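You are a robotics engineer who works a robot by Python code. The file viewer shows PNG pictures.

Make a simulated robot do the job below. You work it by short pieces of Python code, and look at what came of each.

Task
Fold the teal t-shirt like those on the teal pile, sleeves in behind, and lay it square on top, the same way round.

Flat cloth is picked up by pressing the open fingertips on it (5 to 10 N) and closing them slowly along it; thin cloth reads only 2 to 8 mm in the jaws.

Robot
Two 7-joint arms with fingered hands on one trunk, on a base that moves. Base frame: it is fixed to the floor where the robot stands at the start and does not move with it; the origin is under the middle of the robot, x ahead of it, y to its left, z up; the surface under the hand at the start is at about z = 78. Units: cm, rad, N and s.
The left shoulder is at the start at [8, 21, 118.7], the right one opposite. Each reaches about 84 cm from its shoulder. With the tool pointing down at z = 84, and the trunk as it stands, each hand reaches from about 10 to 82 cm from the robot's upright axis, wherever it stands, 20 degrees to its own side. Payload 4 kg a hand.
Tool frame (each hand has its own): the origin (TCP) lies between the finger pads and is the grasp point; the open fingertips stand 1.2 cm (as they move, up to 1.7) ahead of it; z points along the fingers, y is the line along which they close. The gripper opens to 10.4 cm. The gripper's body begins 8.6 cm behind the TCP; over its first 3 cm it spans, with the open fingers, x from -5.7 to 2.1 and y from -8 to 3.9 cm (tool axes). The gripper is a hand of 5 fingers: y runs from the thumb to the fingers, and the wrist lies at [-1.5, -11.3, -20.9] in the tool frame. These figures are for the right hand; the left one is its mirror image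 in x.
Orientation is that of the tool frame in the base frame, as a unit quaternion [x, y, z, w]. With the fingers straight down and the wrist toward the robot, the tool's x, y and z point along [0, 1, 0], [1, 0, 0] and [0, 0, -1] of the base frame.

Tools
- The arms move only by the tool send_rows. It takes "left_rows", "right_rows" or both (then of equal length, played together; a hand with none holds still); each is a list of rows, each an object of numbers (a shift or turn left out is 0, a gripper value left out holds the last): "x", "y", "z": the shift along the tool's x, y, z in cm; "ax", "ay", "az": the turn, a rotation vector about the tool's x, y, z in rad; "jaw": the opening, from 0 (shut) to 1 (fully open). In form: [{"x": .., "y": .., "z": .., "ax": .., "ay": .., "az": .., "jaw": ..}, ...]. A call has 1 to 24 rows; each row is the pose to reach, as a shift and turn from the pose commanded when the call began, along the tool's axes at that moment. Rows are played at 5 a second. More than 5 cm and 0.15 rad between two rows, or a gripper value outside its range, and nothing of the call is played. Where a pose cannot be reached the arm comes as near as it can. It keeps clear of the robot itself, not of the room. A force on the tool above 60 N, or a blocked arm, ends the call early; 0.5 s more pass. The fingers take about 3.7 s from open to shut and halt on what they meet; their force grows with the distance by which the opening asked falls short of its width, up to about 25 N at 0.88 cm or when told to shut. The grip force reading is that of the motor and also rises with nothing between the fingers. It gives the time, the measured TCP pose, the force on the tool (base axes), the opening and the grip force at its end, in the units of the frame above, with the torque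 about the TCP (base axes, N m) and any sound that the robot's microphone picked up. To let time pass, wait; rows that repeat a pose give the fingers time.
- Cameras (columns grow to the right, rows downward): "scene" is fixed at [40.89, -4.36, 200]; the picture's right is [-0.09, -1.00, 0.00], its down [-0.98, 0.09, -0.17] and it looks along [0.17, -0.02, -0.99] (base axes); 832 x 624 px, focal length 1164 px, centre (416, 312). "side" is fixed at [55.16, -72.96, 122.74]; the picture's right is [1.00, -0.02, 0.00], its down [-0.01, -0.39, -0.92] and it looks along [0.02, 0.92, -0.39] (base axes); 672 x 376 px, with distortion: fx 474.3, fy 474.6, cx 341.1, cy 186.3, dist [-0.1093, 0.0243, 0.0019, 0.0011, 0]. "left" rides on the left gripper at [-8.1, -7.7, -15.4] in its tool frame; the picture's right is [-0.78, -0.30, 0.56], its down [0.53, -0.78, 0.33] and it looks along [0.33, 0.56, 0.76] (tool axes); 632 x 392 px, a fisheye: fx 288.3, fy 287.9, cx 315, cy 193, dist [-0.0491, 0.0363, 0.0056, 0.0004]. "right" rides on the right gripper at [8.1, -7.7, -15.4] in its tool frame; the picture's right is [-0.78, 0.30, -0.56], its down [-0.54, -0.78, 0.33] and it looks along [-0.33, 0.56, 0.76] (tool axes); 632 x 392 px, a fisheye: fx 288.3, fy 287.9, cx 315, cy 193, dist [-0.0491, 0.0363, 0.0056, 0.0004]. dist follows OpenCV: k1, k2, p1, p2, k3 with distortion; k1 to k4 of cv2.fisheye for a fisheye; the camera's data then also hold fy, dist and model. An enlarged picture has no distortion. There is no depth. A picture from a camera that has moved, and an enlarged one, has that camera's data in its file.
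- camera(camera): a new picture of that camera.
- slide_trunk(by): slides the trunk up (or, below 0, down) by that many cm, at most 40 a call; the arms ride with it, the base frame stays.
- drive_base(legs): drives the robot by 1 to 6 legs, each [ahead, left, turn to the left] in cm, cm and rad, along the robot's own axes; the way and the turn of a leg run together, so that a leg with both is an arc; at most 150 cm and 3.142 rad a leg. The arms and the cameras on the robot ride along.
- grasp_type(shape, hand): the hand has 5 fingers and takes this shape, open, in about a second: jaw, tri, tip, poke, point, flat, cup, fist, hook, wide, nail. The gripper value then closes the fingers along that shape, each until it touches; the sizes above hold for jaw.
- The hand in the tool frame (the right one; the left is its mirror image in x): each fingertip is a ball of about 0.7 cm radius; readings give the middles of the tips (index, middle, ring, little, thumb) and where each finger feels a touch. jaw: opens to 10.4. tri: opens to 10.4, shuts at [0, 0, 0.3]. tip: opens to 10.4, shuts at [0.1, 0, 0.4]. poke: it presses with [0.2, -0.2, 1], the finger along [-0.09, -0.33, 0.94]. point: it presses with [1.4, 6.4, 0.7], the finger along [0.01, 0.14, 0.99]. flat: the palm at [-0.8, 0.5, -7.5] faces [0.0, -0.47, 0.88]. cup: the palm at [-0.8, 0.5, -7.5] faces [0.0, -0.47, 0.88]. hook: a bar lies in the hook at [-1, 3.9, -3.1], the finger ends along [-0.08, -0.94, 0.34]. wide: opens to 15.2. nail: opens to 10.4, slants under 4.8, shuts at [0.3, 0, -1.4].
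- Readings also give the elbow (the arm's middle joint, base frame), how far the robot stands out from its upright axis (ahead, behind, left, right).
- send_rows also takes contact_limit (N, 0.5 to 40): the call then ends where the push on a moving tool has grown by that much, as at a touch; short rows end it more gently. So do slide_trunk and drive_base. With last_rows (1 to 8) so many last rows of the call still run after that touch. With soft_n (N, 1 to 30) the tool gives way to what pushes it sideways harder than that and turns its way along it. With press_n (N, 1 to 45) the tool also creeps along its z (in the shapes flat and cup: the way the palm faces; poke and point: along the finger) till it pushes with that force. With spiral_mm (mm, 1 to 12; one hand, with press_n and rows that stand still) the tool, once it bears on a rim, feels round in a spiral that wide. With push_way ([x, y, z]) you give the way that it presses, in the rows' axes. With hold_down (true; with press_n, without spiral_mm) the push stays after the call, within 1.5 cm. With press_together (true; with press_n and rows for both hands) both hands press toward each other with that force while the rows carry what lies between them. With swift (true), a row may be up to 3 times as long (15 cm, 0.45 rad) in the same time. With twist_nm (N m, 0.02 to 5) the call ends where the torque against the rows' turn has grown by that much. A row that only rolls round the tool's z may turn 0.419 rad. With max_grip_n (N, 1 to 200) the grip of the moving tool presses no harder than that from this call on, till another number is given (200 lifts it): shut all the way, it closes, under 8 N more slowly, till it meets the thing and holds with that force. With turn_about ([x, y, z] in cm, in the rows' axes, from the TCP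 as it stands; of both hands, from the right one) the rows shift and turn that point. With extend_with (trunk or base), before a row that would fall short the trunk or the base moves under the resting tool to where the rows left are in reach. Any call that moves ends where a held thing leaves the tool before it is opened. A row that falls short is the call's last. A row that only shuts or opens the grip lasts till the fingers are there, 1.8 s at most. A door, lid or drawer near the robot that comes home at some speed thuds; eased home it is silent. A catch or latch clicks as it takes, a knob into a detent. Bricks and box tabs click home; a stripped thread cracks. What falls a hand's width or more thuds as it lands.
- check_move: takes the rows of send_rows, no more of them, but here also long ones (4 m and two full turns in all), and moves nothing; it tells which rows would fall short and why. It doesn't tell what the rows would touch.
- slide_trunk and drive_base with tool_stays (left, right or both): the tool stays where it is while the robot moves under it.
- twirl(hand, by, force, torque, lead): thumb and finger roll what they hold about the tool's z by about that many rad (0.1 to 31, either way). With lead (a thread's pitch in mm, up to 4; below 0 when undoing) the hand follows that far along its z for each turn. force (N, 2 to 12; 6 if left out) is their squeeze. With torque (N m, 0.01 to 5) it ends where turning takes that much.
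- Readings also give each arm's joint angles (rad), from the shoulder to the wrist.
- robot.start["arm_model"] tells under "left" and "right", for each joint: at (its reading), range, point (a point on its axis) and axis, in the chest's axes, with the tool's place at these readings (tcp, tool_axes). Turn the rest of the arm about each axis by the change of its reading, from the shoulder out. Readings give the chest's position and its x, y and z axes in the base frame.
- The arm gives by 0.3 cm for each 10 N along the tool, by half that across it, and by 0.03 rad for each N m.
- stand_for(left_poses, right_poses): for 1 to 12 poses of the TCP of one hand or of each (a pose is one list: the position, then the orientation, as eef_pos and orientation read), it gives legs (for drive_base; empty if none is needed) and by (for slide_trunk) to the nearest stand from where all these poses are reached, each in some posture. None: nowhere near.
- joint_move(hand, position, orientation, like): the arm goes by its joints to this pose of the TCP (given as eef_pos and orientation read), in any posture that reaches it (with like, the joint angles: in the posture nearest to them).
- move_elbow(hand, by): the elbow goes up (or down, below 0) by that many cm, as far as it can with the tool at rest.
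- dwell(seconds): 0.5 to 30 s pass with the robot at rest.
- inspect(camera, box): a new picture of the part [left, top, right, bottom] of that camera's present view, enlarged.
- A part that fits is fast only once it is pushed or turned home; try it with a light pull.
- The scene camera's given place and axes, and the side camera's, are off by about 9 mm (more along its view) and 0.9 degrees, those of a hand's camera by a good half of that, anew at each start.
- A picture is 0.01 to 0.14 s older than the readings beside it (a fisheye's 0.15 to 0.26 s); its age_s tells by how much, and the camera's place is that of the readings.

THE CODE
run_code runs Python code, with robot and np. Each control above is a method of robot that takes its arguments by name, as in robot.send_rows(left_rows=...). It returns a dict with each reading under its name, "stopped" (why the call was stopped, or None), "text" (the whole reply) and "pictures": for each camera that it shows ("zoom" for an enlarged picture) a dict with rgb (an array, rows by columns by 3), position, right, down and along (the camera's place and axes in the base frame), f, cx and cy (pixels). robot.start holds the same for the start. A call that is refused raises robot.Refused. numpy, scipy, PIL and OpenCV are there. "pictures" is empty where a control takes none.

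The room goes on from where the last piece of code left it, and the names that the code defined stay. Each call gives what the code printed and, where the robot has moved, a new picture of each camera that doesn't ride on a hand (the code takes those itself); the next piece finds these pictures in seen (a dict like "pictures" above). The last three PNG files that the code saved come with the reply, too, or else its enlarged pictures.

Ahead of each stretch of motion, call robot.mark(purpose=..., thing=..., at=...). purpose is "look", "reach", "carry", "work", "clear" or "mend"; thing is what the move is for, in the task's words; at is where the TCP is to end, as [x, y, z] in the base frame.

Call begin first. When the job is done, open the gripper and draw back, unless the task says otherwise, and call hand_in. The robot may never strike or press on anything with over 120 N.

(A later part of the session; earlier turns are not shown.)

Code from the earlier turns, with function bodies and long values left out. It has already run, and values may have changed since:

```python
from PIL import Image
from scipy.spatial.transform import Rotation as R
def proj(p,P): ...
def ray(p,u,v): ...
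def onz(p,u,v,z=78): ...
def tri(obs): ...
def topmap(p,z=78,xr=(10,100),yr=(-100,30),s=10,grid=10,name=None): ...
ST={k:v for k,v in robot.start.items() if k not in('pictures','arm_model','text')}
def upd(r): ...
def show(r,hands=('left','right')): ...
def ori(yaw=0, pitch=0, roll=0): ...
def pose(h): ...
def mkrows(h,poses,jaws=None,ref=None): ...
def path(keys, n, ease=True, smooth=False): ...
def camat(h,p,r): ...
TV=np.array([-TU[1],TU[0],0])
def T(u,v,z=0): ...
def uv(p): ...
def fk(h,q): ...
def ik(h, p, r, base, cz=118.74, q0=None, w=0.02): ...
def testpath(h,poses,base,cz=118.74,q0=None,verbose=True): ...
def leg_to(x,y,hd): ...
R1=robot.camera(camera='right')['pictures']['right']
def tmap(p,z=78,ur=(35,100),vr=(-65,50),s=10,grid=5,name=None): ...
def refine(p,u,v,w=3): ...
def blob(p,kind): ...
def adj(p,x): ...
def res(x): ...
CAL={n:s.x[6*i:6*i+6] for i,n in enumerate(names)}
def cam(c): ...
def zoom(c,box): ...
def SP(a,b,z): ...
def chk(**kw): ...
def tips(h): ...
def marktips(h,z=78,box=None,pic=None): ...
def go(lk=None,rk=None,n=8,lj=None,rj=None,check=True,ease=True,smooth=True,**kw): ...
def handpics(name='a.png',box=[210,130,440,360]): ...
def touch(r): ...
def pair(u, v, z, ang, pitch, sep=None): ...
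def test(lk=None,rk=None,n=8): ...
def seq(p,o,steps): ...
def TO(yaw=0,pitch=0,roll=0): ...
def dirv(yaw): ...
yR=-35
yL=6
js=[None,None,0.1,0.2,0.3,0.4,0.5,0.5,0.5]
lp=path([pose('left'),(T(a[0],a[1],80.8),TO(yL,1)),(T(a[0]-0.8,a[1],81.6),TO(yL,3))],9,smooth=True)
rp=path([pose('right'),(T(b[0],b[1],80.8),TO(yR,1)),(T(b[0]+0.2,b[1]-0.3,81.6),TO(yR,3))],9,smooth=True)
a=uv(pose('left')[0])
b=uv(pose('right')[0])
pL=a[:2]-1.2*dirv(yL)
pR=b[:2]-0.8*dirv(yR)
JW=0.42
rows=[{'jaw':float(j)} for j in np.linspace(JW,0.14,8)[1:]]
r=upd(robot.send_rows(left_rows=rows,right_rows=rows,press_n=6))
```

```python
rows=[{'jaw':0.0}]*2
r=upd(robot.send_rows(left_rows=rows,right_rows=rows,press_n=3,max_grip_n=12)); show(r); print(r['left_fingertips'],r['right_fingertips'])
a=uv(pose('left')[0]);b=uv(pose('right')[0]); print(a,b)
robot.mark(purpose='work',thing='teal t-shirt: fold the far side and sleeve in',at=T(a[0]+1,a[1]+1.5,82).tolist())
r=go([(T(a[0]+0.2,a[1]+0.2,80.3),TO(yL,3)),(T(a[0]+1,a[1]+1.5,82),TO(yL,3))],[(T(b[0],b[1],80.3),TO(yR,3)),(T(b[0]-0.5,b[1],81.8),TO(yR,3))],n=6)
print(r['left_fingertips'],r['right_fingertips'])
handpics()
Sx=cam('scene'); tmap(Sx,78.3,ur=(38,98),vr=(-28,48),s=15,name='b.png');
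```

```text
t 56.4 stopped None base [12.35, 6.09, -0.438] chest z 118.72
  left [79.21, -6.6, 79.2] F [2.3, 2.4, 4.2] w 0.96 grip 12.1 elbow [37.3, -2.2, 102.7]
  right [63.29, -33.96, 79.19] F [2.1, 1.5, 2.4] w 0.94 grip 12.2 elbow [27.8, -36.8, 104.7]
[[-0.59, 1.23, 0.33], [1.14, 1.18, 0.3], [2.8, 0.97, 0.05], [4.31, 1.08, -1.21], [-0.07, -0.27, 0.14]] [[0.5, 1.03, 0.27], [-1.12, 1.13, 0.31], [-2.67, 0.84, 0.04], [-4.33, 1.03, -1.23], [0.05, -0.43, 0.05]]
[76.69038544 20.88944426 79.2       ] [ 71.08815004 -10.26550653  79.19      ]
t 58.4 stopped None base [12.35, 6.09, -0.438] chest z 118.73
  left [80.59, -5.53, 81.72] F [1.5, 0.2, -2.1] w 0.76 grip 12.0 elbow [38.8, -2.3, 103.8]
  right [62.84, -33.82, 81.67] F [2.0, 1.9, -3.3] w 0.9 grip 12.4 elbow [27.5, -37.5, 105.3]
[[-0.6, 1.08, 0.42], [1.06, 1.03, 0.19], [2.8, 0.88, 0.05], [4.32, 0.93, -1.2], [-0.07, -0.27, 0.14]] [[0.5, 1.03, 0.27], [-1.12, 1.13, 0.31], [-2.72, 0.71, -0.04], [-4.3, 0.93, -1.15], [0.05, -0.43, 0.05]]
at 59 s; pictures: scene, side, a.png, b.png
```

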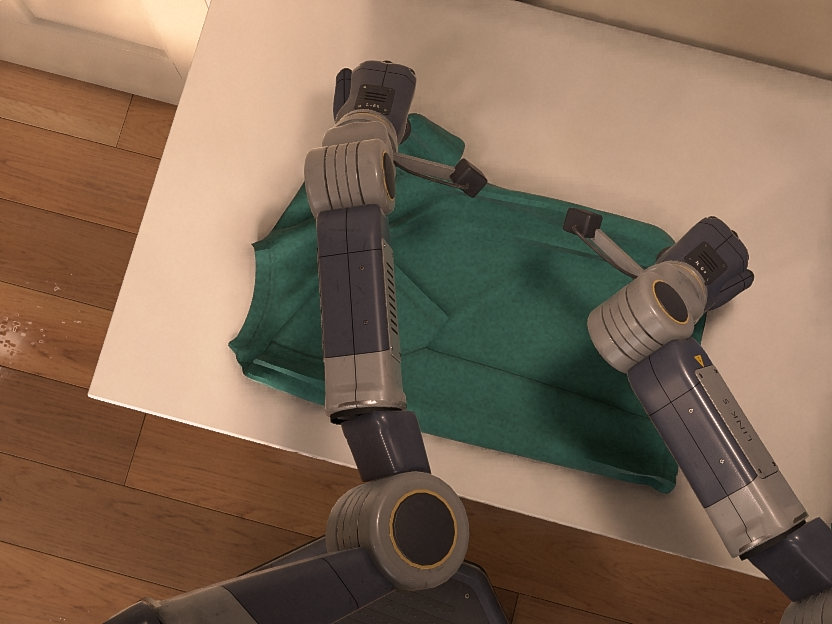

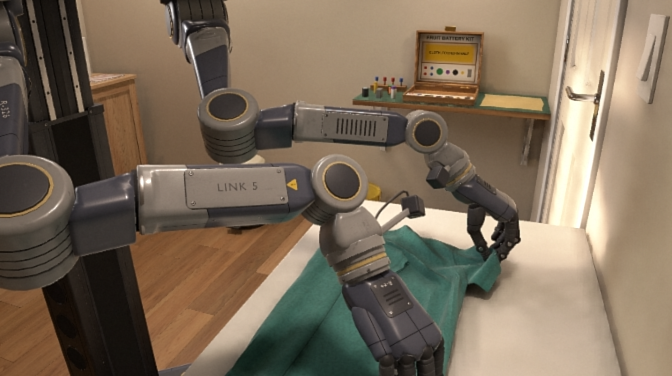

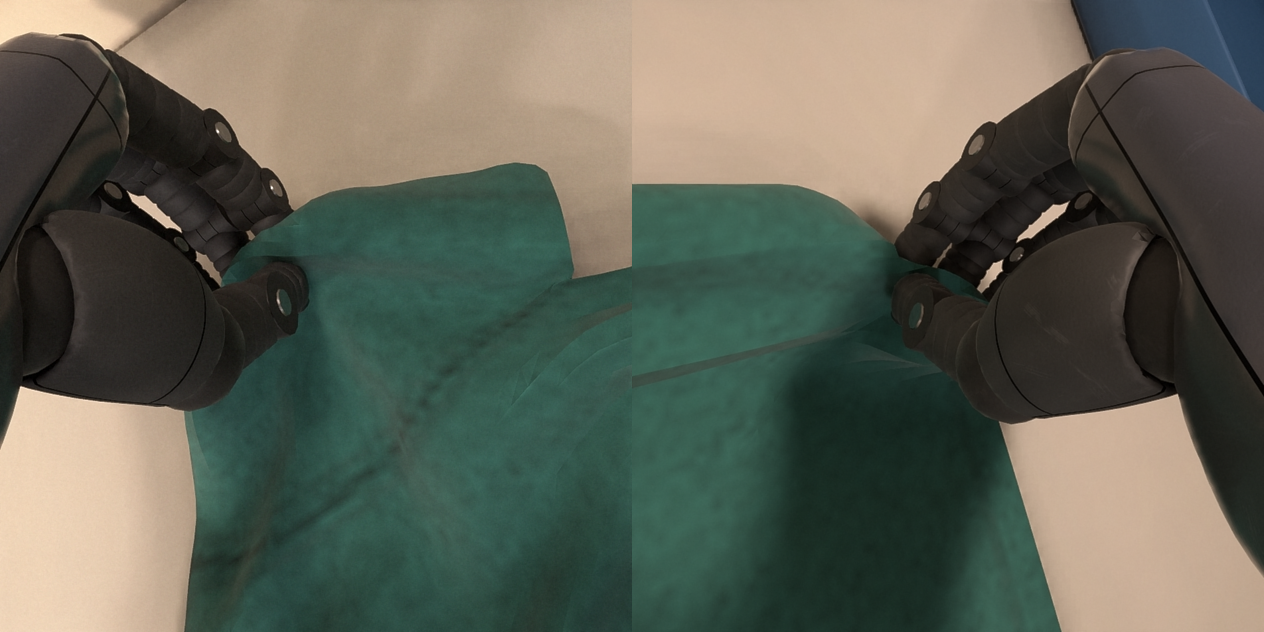

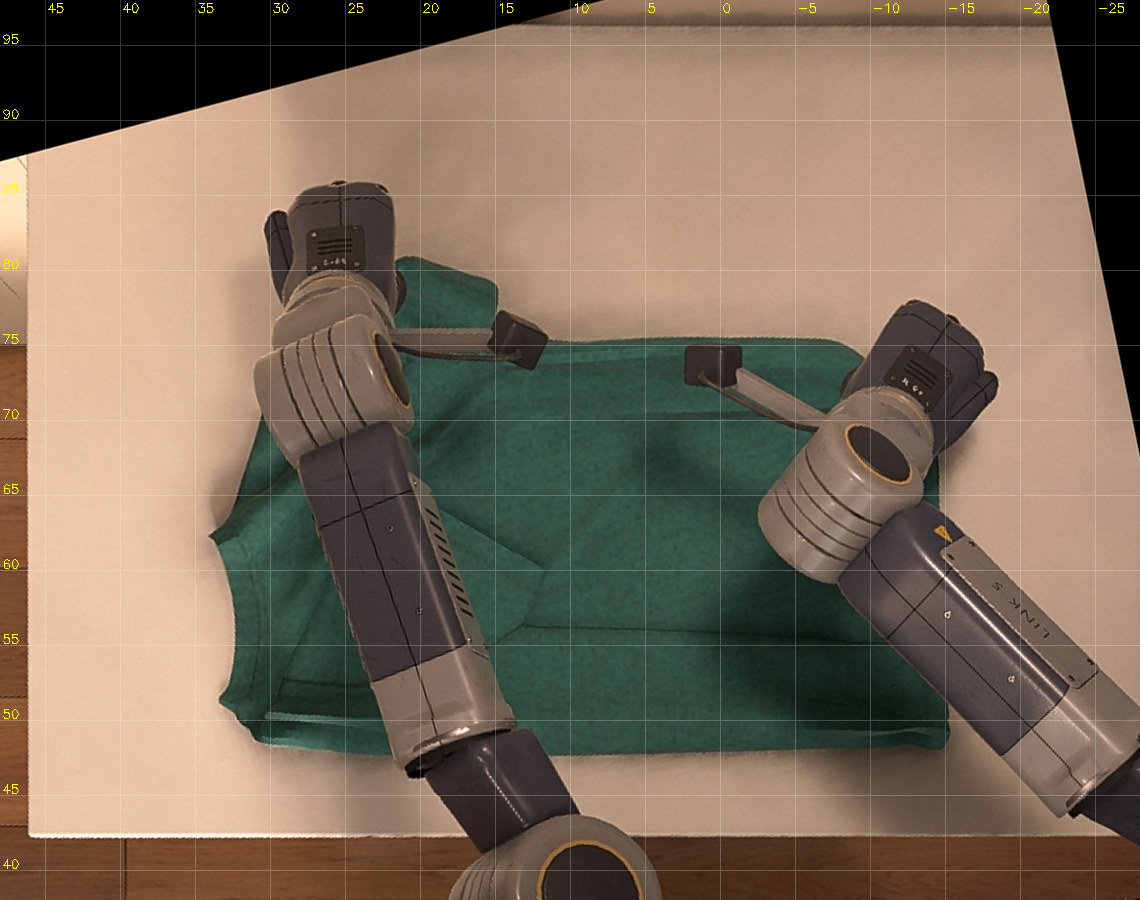

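```python
def TV_(yaw,tilt):  # yaw first, then tilt about the table's long axis (tilt>0: fingers point to the wall)
    return R.from_rotvec(-TV*np.radians(tilt))*TO(yaw)
lk=[(T(75.5,22.3,84.8),TV_(4,10)),(T(71.5,22.2,87),TV_(2,20)),(T(66.5,22,87.3),TV_(0,30))]
rk=[(T(69.8,-10.3,82.2),TV_(-20,10)),(T(68.6,-10.3,82.6),TV_(0,20)),(T(67.2,-10.2,82.6),TV_(18,28))]
print(test(lk+[(T(59.5,22,81.5),TV_(-6,40))],rk+[(T(65,-10.3,80.8),TV_(45,35))],20))
r=go(lk,rk,n=14)
handpics(box=[160,60,470,370])
Sx=cam('scene'); tmap(Sx,78.3,ur=(38,98),vr=(-28,48),s=15,name='b.png');
```

```text
['every row is in reach']
t 62.0 stopped None base [12.35, 6.09, -0.438] chest z 118.67
  left [70.04, -2.03, 87.29] F [1.9, 1.5, -1.6] w 0.76 grip 11.8 elbow [21.9, 5.9, 93.9]
  right [59.64, -32.59, 82.6] F [1.2, -0.4, -0.2] w 0.9 grip 12.3 elbow [14.0, -43.0, 105.0]
at 63 s; pictures: scene, side, a.png, b.png
```

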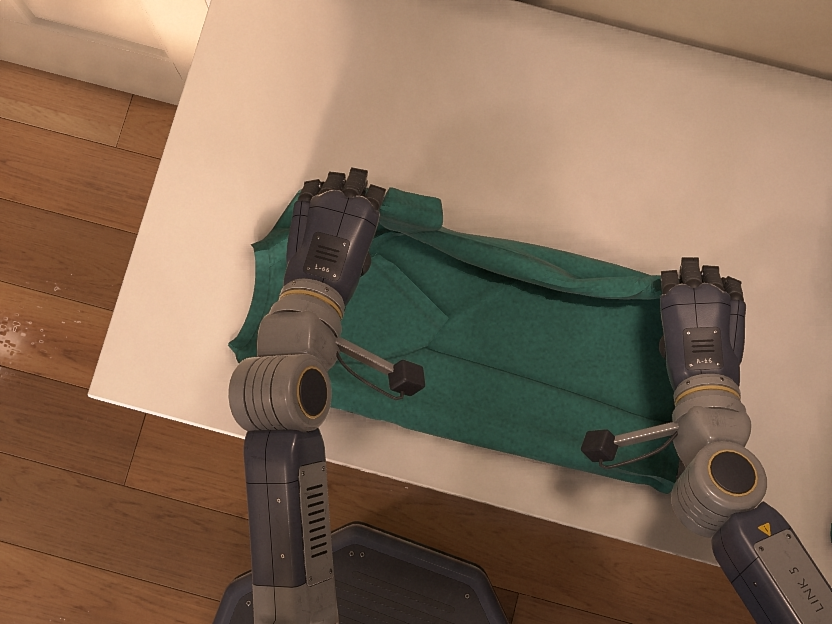

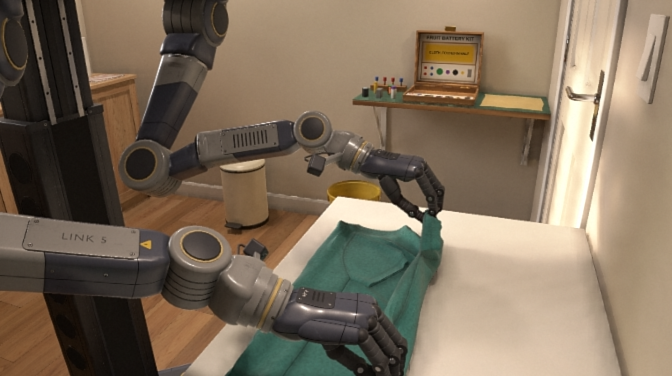

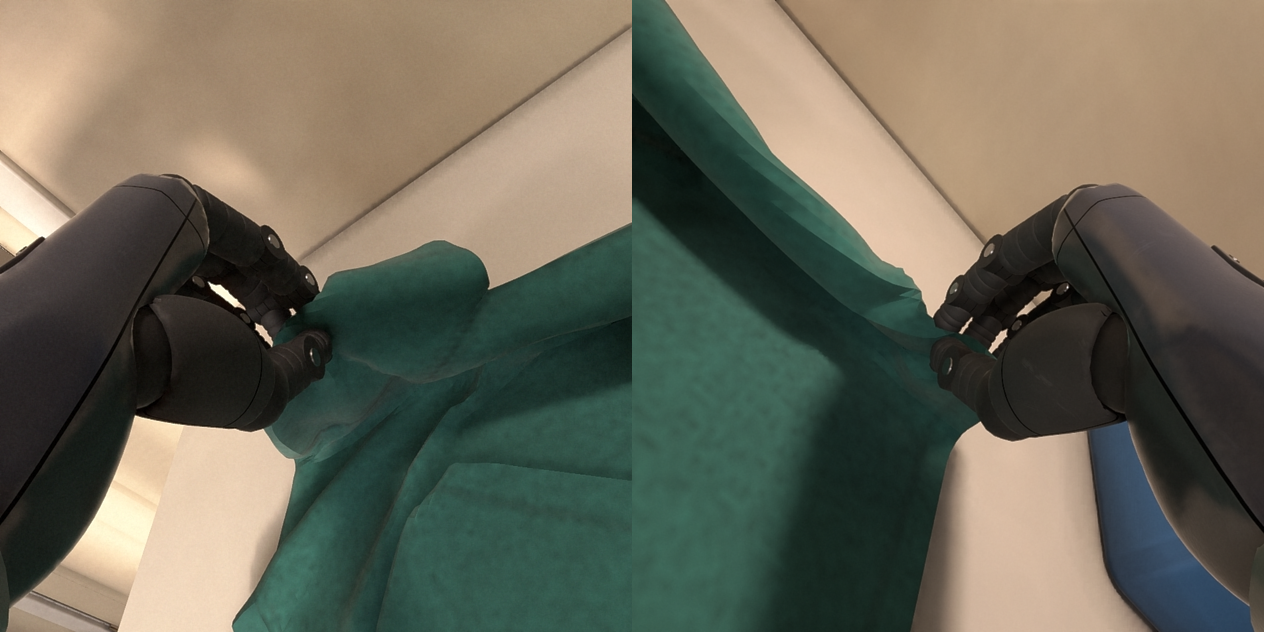

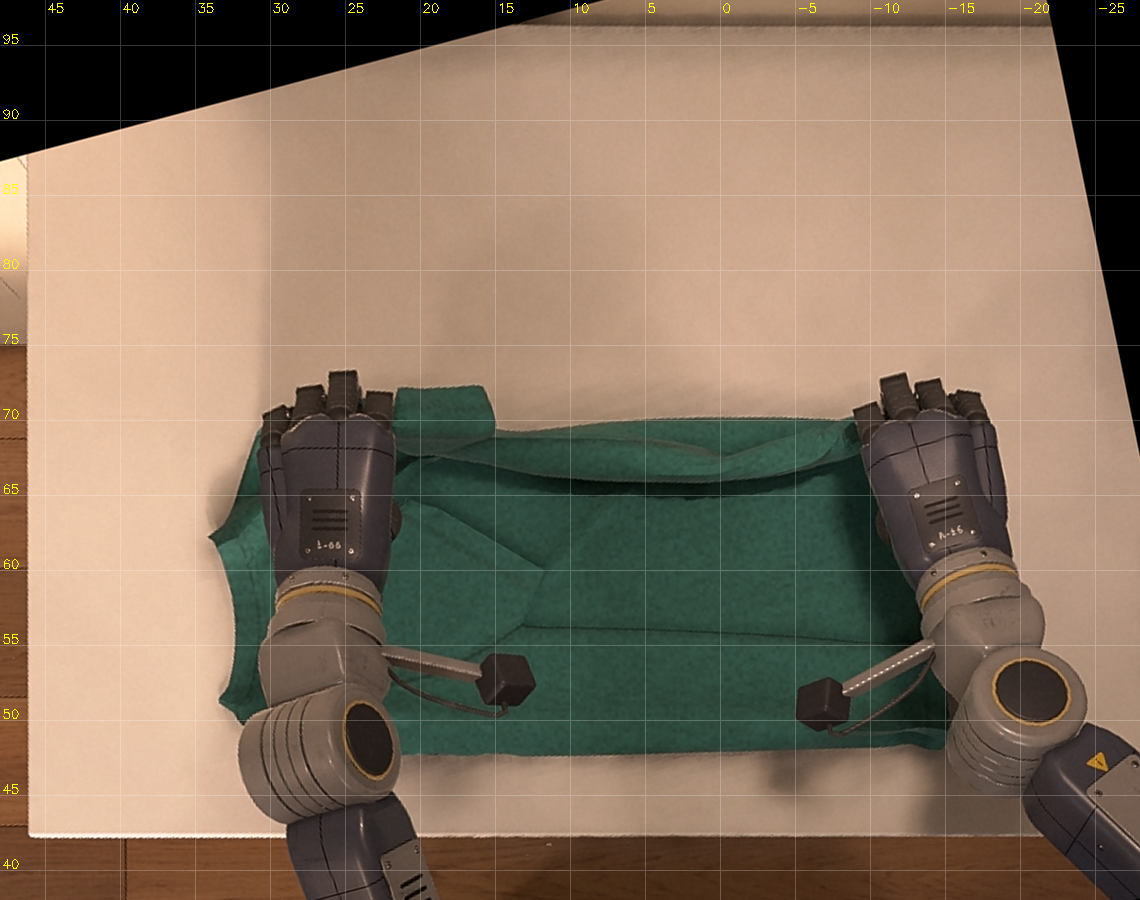

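```python
lk=[(T(62,22,86.3),TV_(-3,35)),(T(57.5,22,83.5),TV_(-6,38))]
rk=[(T(65.3,-10.3,82.2),TV_(32,32)),(T(63.3,-10.4,81.4),TV_(45,34))]
r=go(lk,rk,n=10)
handpics(box=[160,60,470,370])
Sx=cam('scene'); tmap(Sx,78.3,ur=(38,98),vr=(-28,48),s=15,name='b.png');
```

```text
t 65.0 stopped None base [12.35, 6.09, -0.438] chest z 118.76
  left [61.54, 0.95, 83.5] F [1.5, 1.3, 0.7] w 0.74 grip 11.7 elbow [12.8, 6.2, 98.3]
  right [55.88, -31.4, 81.36] F [1.5, -1.1, -0.5] w 0.9 grip 12.6 elbow [10.6, -44.0, 106.8]
at 65 s; pictures: scene, side, a.png, b.png
```

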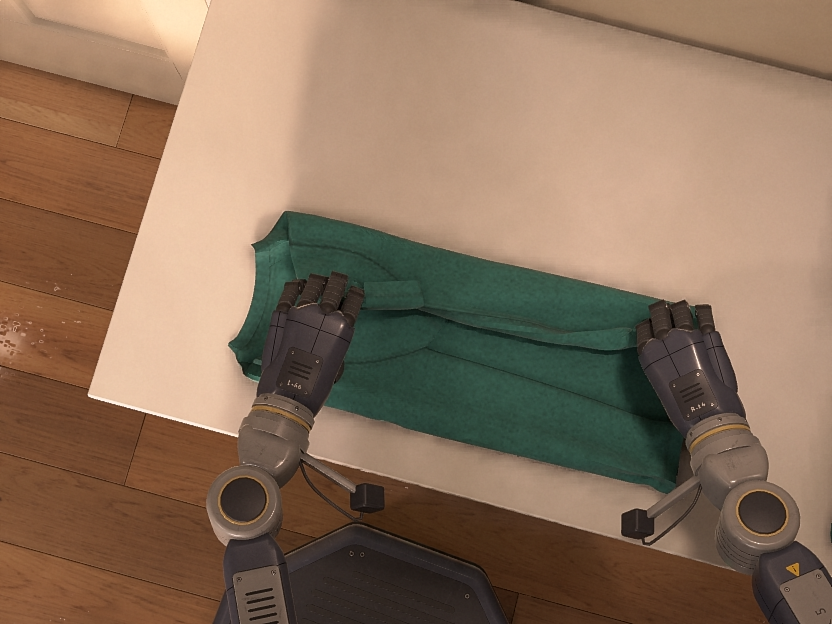

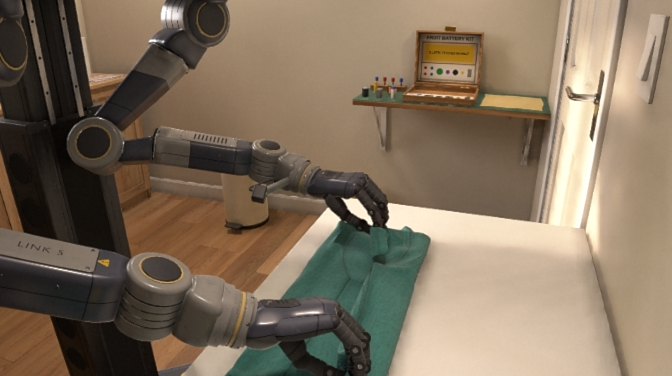

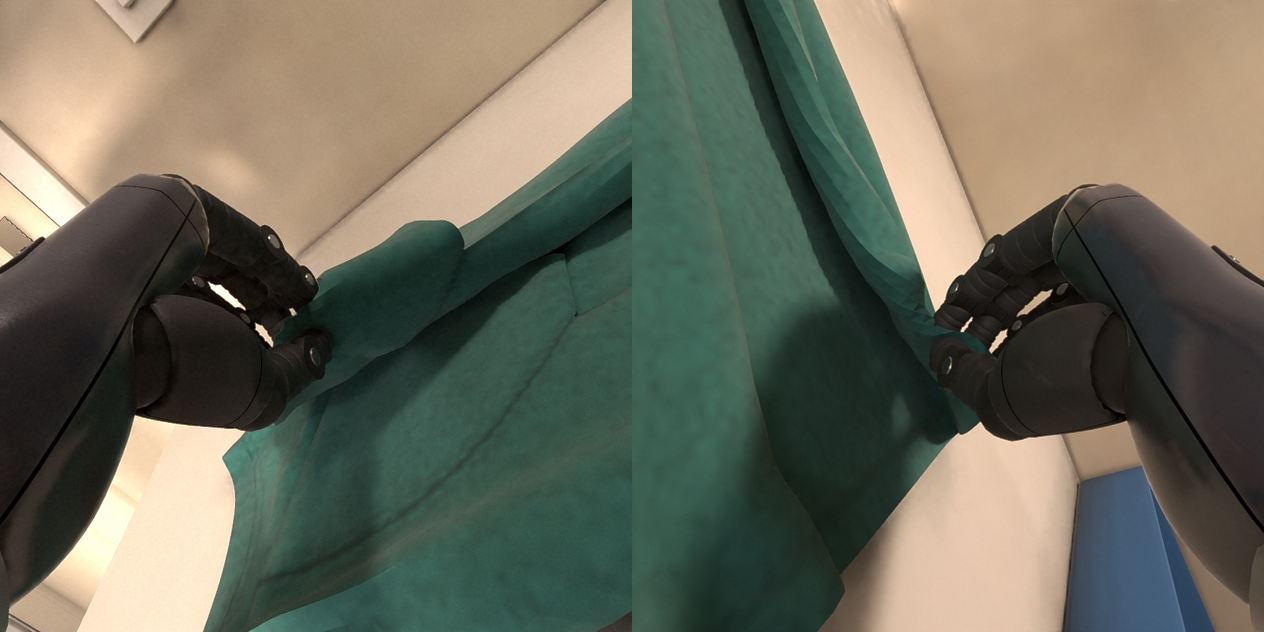

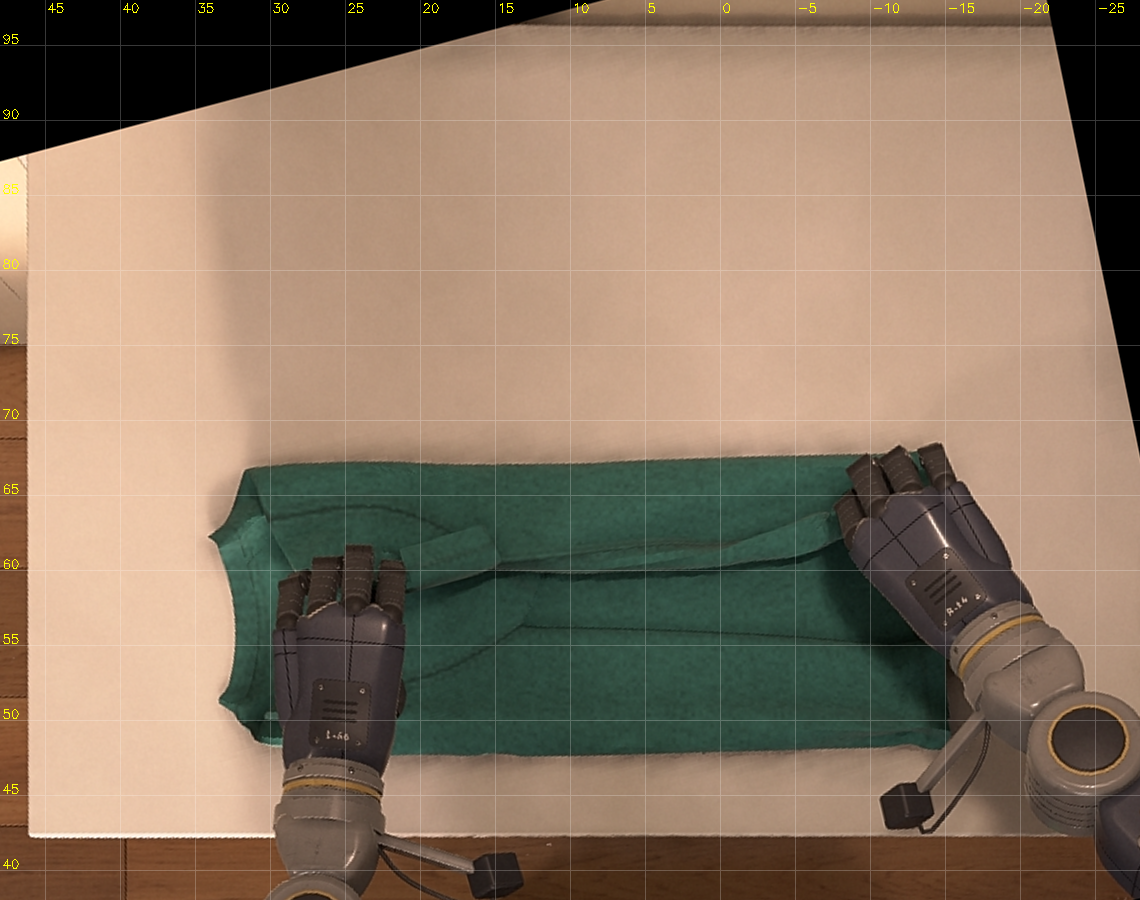

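```python
n=9
lp=path([pose('left'),(T(57.6,22,81.8),TV_(-6,33)),(T(57.3,22,81.3),TV_(-6,26))],5,smooth=True); lp+= [(T(57.3-0.1*i,22,81.3),TV_(-6,26-2*i)) for i in range(1,5)]
rp=path([pose('right'),(T(63.2,-10.4,80.9),TV_(45,30)),(T(63.1,-10.4,80.7),TV_(45,25))],5,smooth=True); rp+= [(T(63.1-0.1*i,-10.4,80.7+0.05*i),TV_(45,25-2*i)) for i in range(1,5)]
js=[None]*5+[0.15,0.22,0.29,0.33]
lr,rr=mkrows('left',lp,js),mkrows('right',rp,js)
if chk(left_rows=lr,right_rows=rr):
    r=upd(robot.send_rows(left_rows=lr,right_rows=rr)); show(r)
handpics(box=[160,60,470,370])
Sx=cam('scene'); tmap(Sx,78.6,ur=(40,75),vr=(-22,40),s=20,name='b.png');
Image.fromarray(zoom('side',[270,190,480,376])['rgb']).save('c.png')
```

```text
every row is in reach
left fingertips at the last pose, as now bent (base frame): [[61.9, 0.2, 81.2], [62.4, 1.8, 81.4], [62.9, 3.4, 81.6], [63.3, 4.9, 82.8], [60.8, 1.3, 81.2]]
right fingertips at the last pose, as now bent (base frame): [[56.3, -30.3, 80.7], [56.9, -31.8, 81.1], [57.1, -33.3, 81.7], [57.5, -34.6, 83.2], [55.0, -31.2, 80.8]]
t 67.4 stopped None base [12.35, 6.09, -0.438] chest z 118.73
  left [61.01, 1.29, 81.31] F [1.6, 0.9, -1.0] w 3.38 grip 0.0 elbow [19.3, -3.0, 104.2]
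  right [55.36, -31.24, 80.97] F [0.6, 0.2, -1.2] w 3.38 grip 0.1 elbow [19.1, -45.3, 118.1]
at 67 s; pictures: scene, side, a.png, b.png, c.png
```

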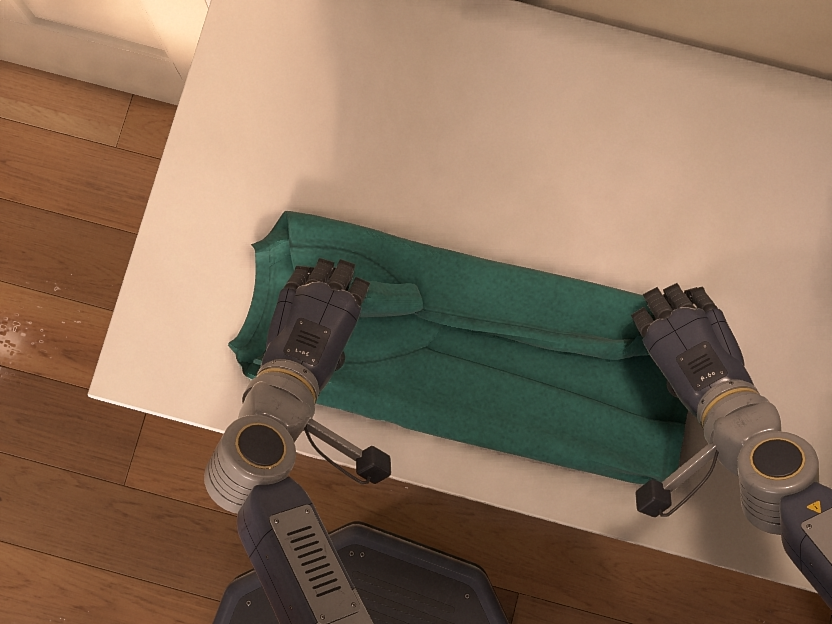

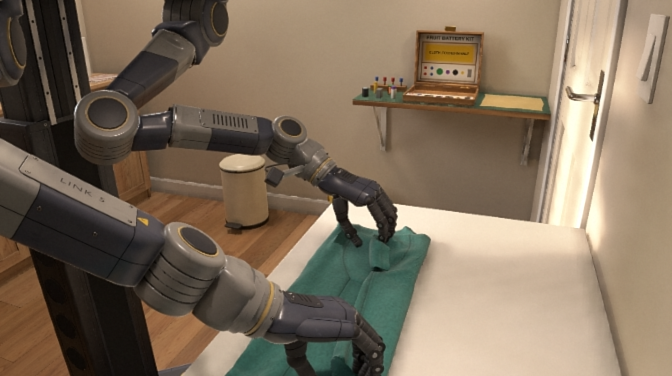

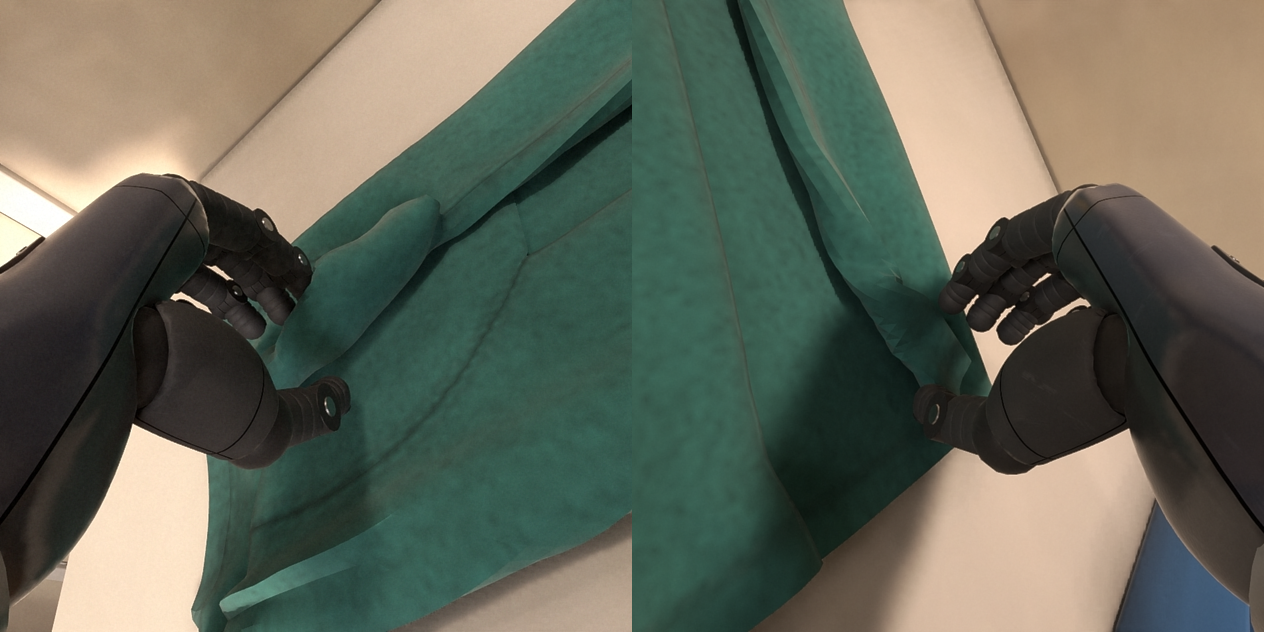

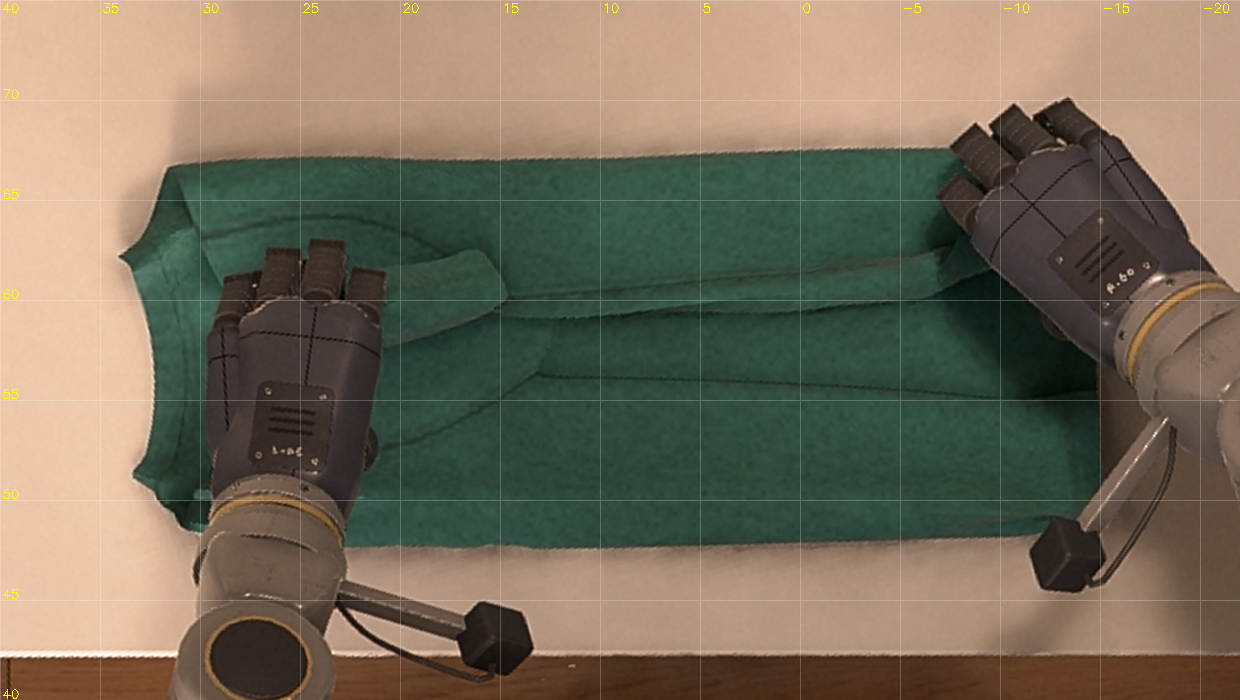

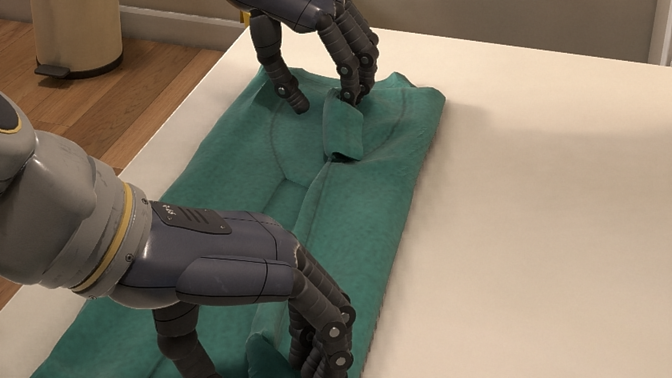

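```python
robot.mark(purpose='work',thing='teal t-shirt: brush the sleeve end and hem corner flat',at=T(50,19.5,81.8).tolist())
lk=[(T(55.8,21.2,81.6),TV_(-6,8)),(T(53,20,81.8),TV_(-6,0)),(T(49.8,19.3,81.8),TV_(-6,-4))]
rk=[(T(61.3,-10.4,80.9),TV_(40,7)),(T(58.5,-10.2,80.9),TV_(33,0)),(T(55.5,-10,81.0),TV_(28,-4))]
r=go(lk,rk,n=14)
handpics(box=[160,60,470,370])
Sx=cam('scene'); tmap(Sx,78.6,ur=(40,75),vr=(-22,40),s=20,name='b.png');
Image.fromarray(zoom('side',[270,190,480,376])['rgb']).save('c.png')
```

```text
t 70.5 stopped None base [12.35, 6.09, -0.438] chest z 118.71
  left [53.34, 1.05, 81.76] F [1.3, 1.9, -0.5] w 3.42 grip 0.0 elbow [20.8, -7.1, 114.3]
  right [48.72, -28.46, 80.98] F [2.0, 1.2, -1.7] w 3.44 grip 0.0 elbow [25.1, -41.3, 127.6]
at 71 s; pictures: scene, side, a.png, b.png, c.png
```

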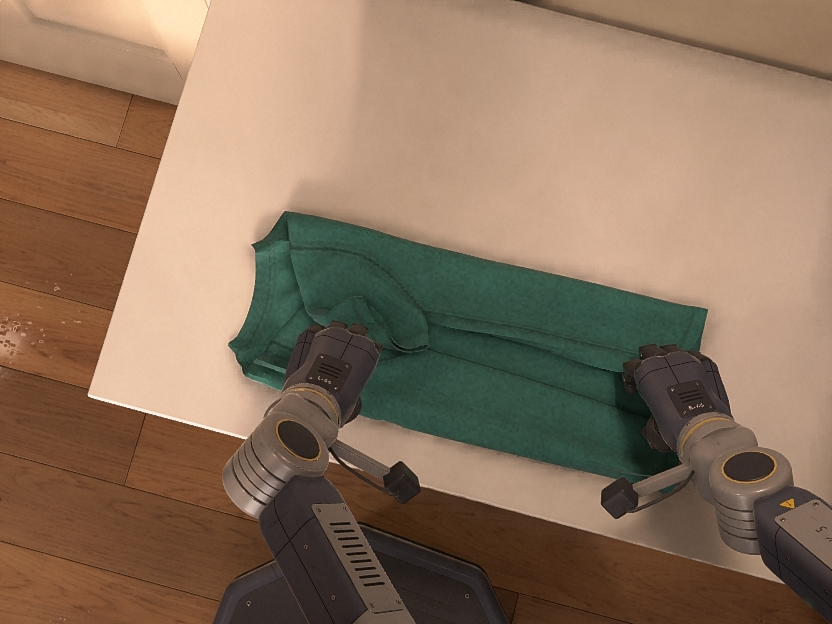

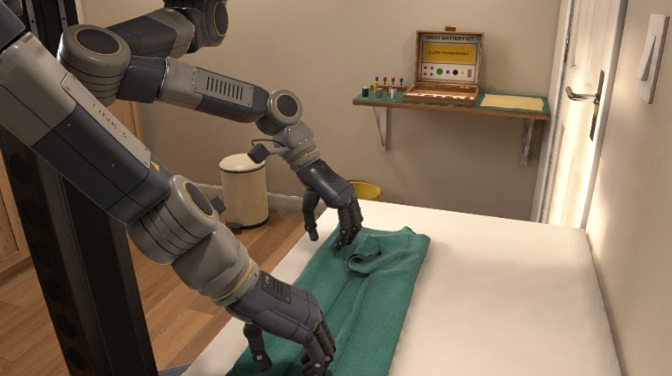

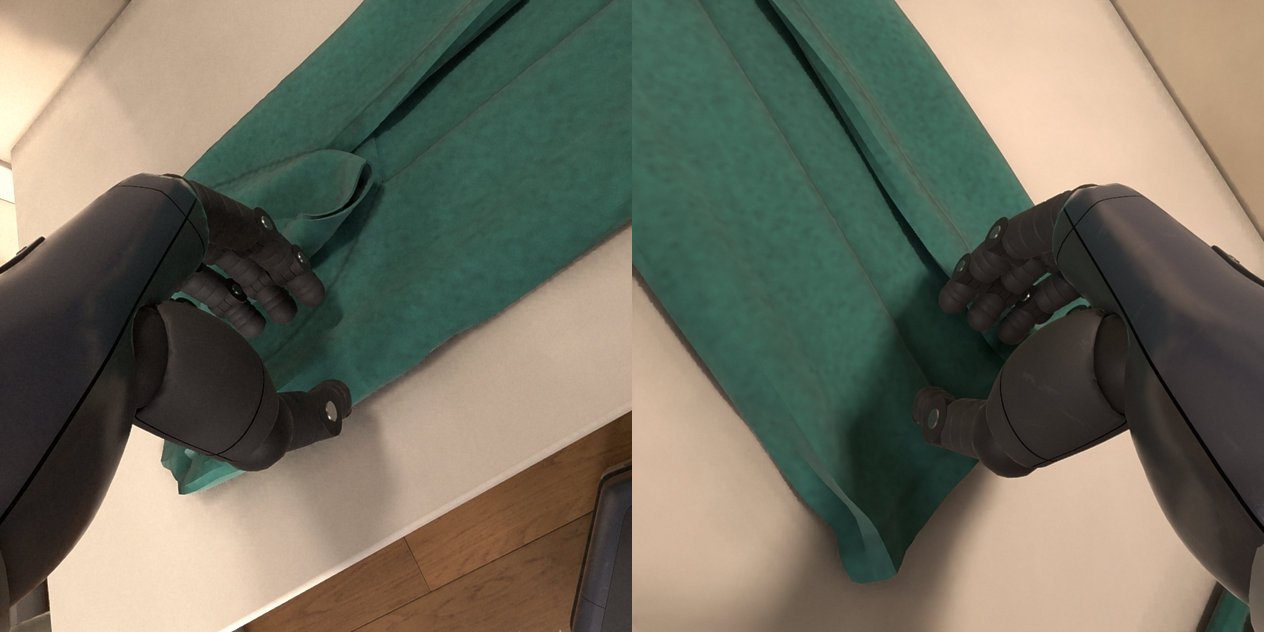

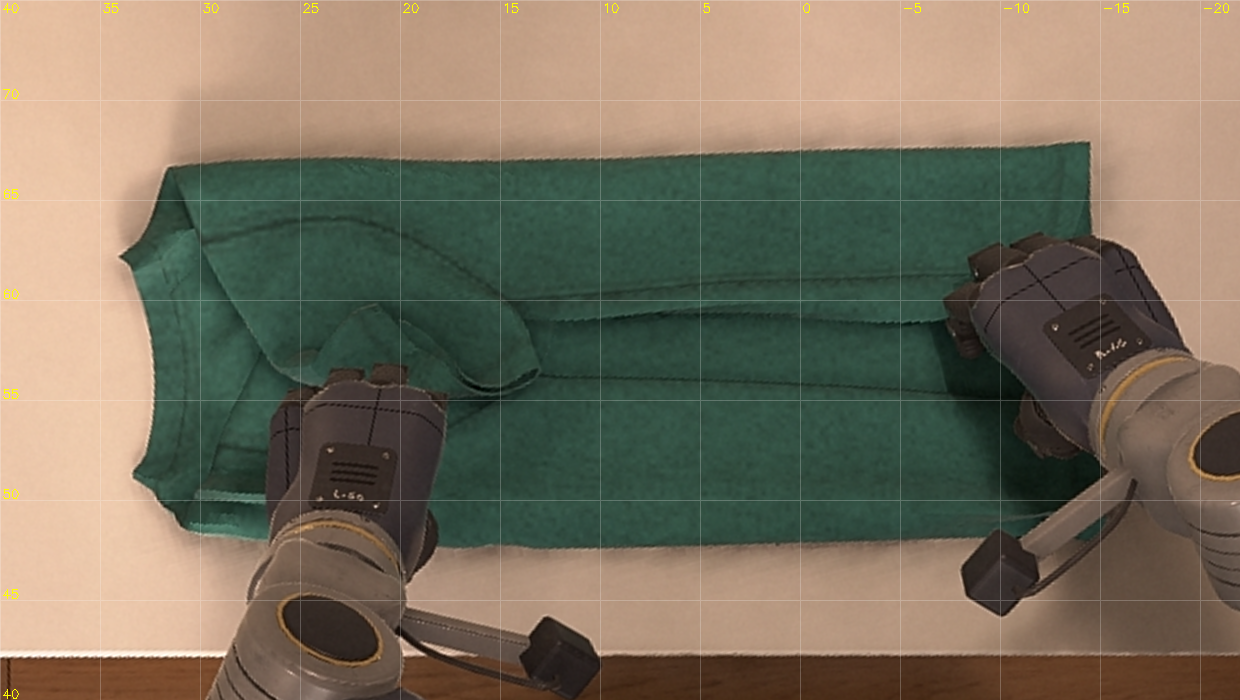

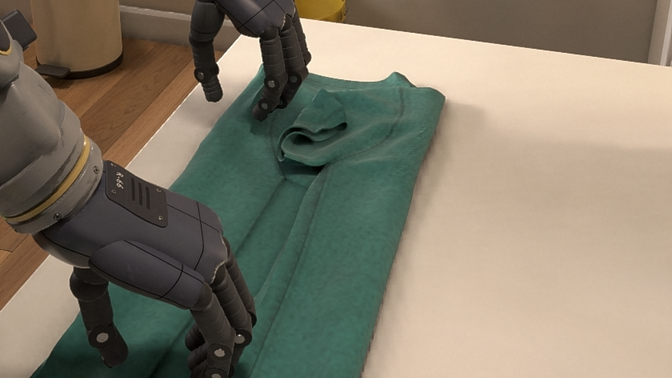

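```python
Sx,Dx,Lx,Rx=cam('scene'),cam('side'),cam('left'),cam('right')
zs=zoom('scene',[210,190,450,400]); zd=zoom('side',[320,205,450,290])
Image.fromarray(zs['rgb']).save('a.png'); Image.fromarray(zd['rgb']).save('b.png')
Image.fromarray(np.vstack([np.hstack([Lx['rgb'],Rx['rgb']]),np.hstack([tmap(adj(R1,CAL['right']),0,ur=(-20,58.4),vr=(-120,6.4),s=5,grid=10),tmap(Lx,0,ur=(-20,58.4),vr=(-120,6.4),s=5,grid=10)])[:392,:1264]])).save('c.png')
print(ST['left_joint angles'],ST['right_joint angles'])
```

```text
[-1.339, 1.384, 2.161, 2.08, -0.496, -0.895, -1.225] [0.574, 1.815, -2.534, 1.728, 0.41, -0.168, 1.67]
at 71 s; pictures: a.png, b.png, c.png
```

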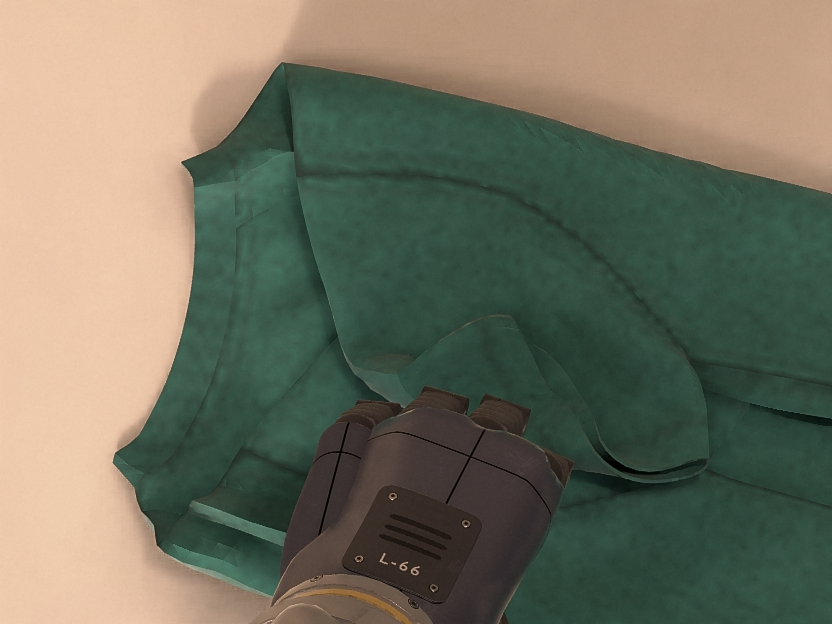

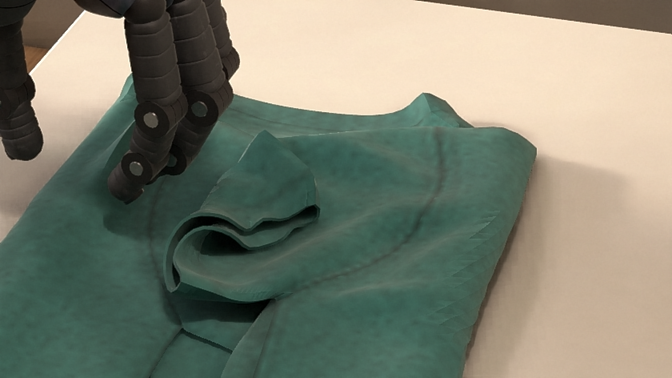

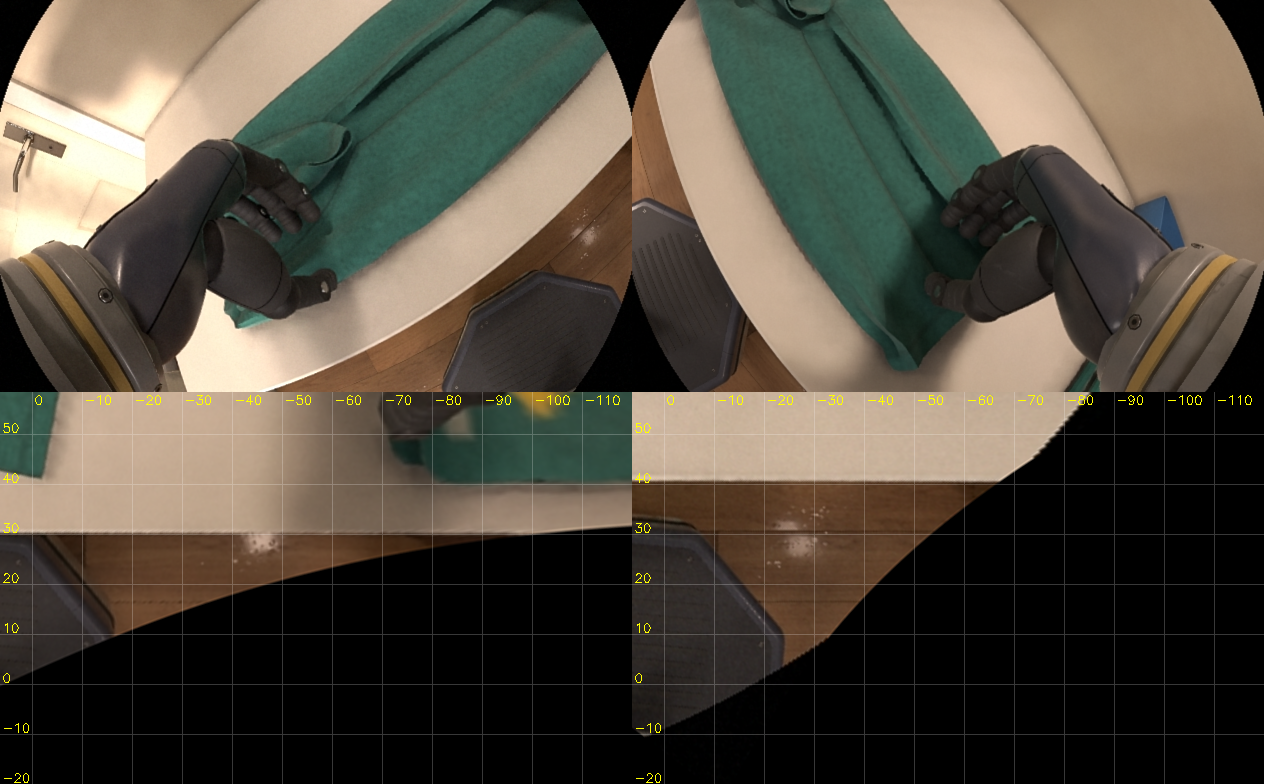

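```python
for n,o in {'sleeve tip':[(zs,512,317),(zd,262,132)],'sleeve tip b':[(zs,512,317),(zd,318,207)],'sl edge mid':[(zs,540,348),(zd,318,207)],'sl edge loop':[(zs,610,460),(zd,180,225)],'sl low':[(zs,707,465),(zd,172,290)],
 'far corner':[(zs,284,63),(zd,536,150)],'far collar tip':[(zs,182,162),(zd,426,94)],'far flap seam':[(zs,297,177),(zd,441,128)],'near corner':[(zs,160,548),(zd,131,76)],'armpit':[(zs,697,362),(zd,272,300)]}.items():
    X,e=tri(o); print(n,uv(X).round(1),e)
zl=zoom('left',[230,90,370,230]); Image.fromarray(zl['rgb']).save('a.png')
Image.fromarray(tmap(zs,80.5,ur=(44,70),vr=(10,37),s=30,grid=2)).save('b.png')
```

```text
sleeve tip [58.2 20.3 83.5] [0.75, 0.75]
sleeve tip b [59.6 21.  79.8] [0.07, 0.07]
sl edge mid [59.3 19.9 80.3] [0.65, 0.65]
sl edge loop [55.4 16.2 80.9] [0.0, 0.0]
sl low [56.2 12.9 80.2] [0.03, 0.03]
far corner [66.8 31.6 78.1] [0.07, 0.07]
far collar tip [61.8 33.8 79. ] [0.3, 0.3]
far flap seam [62.7 29.8 79.4] [0.21, 0.21]
near corner [48.5 30.7 79.3] [0.09, 0.09]
armpit [59.7 14.2 79.6] [0.03, 0.03]
at 71 s; pictures: a.png, b.png
```

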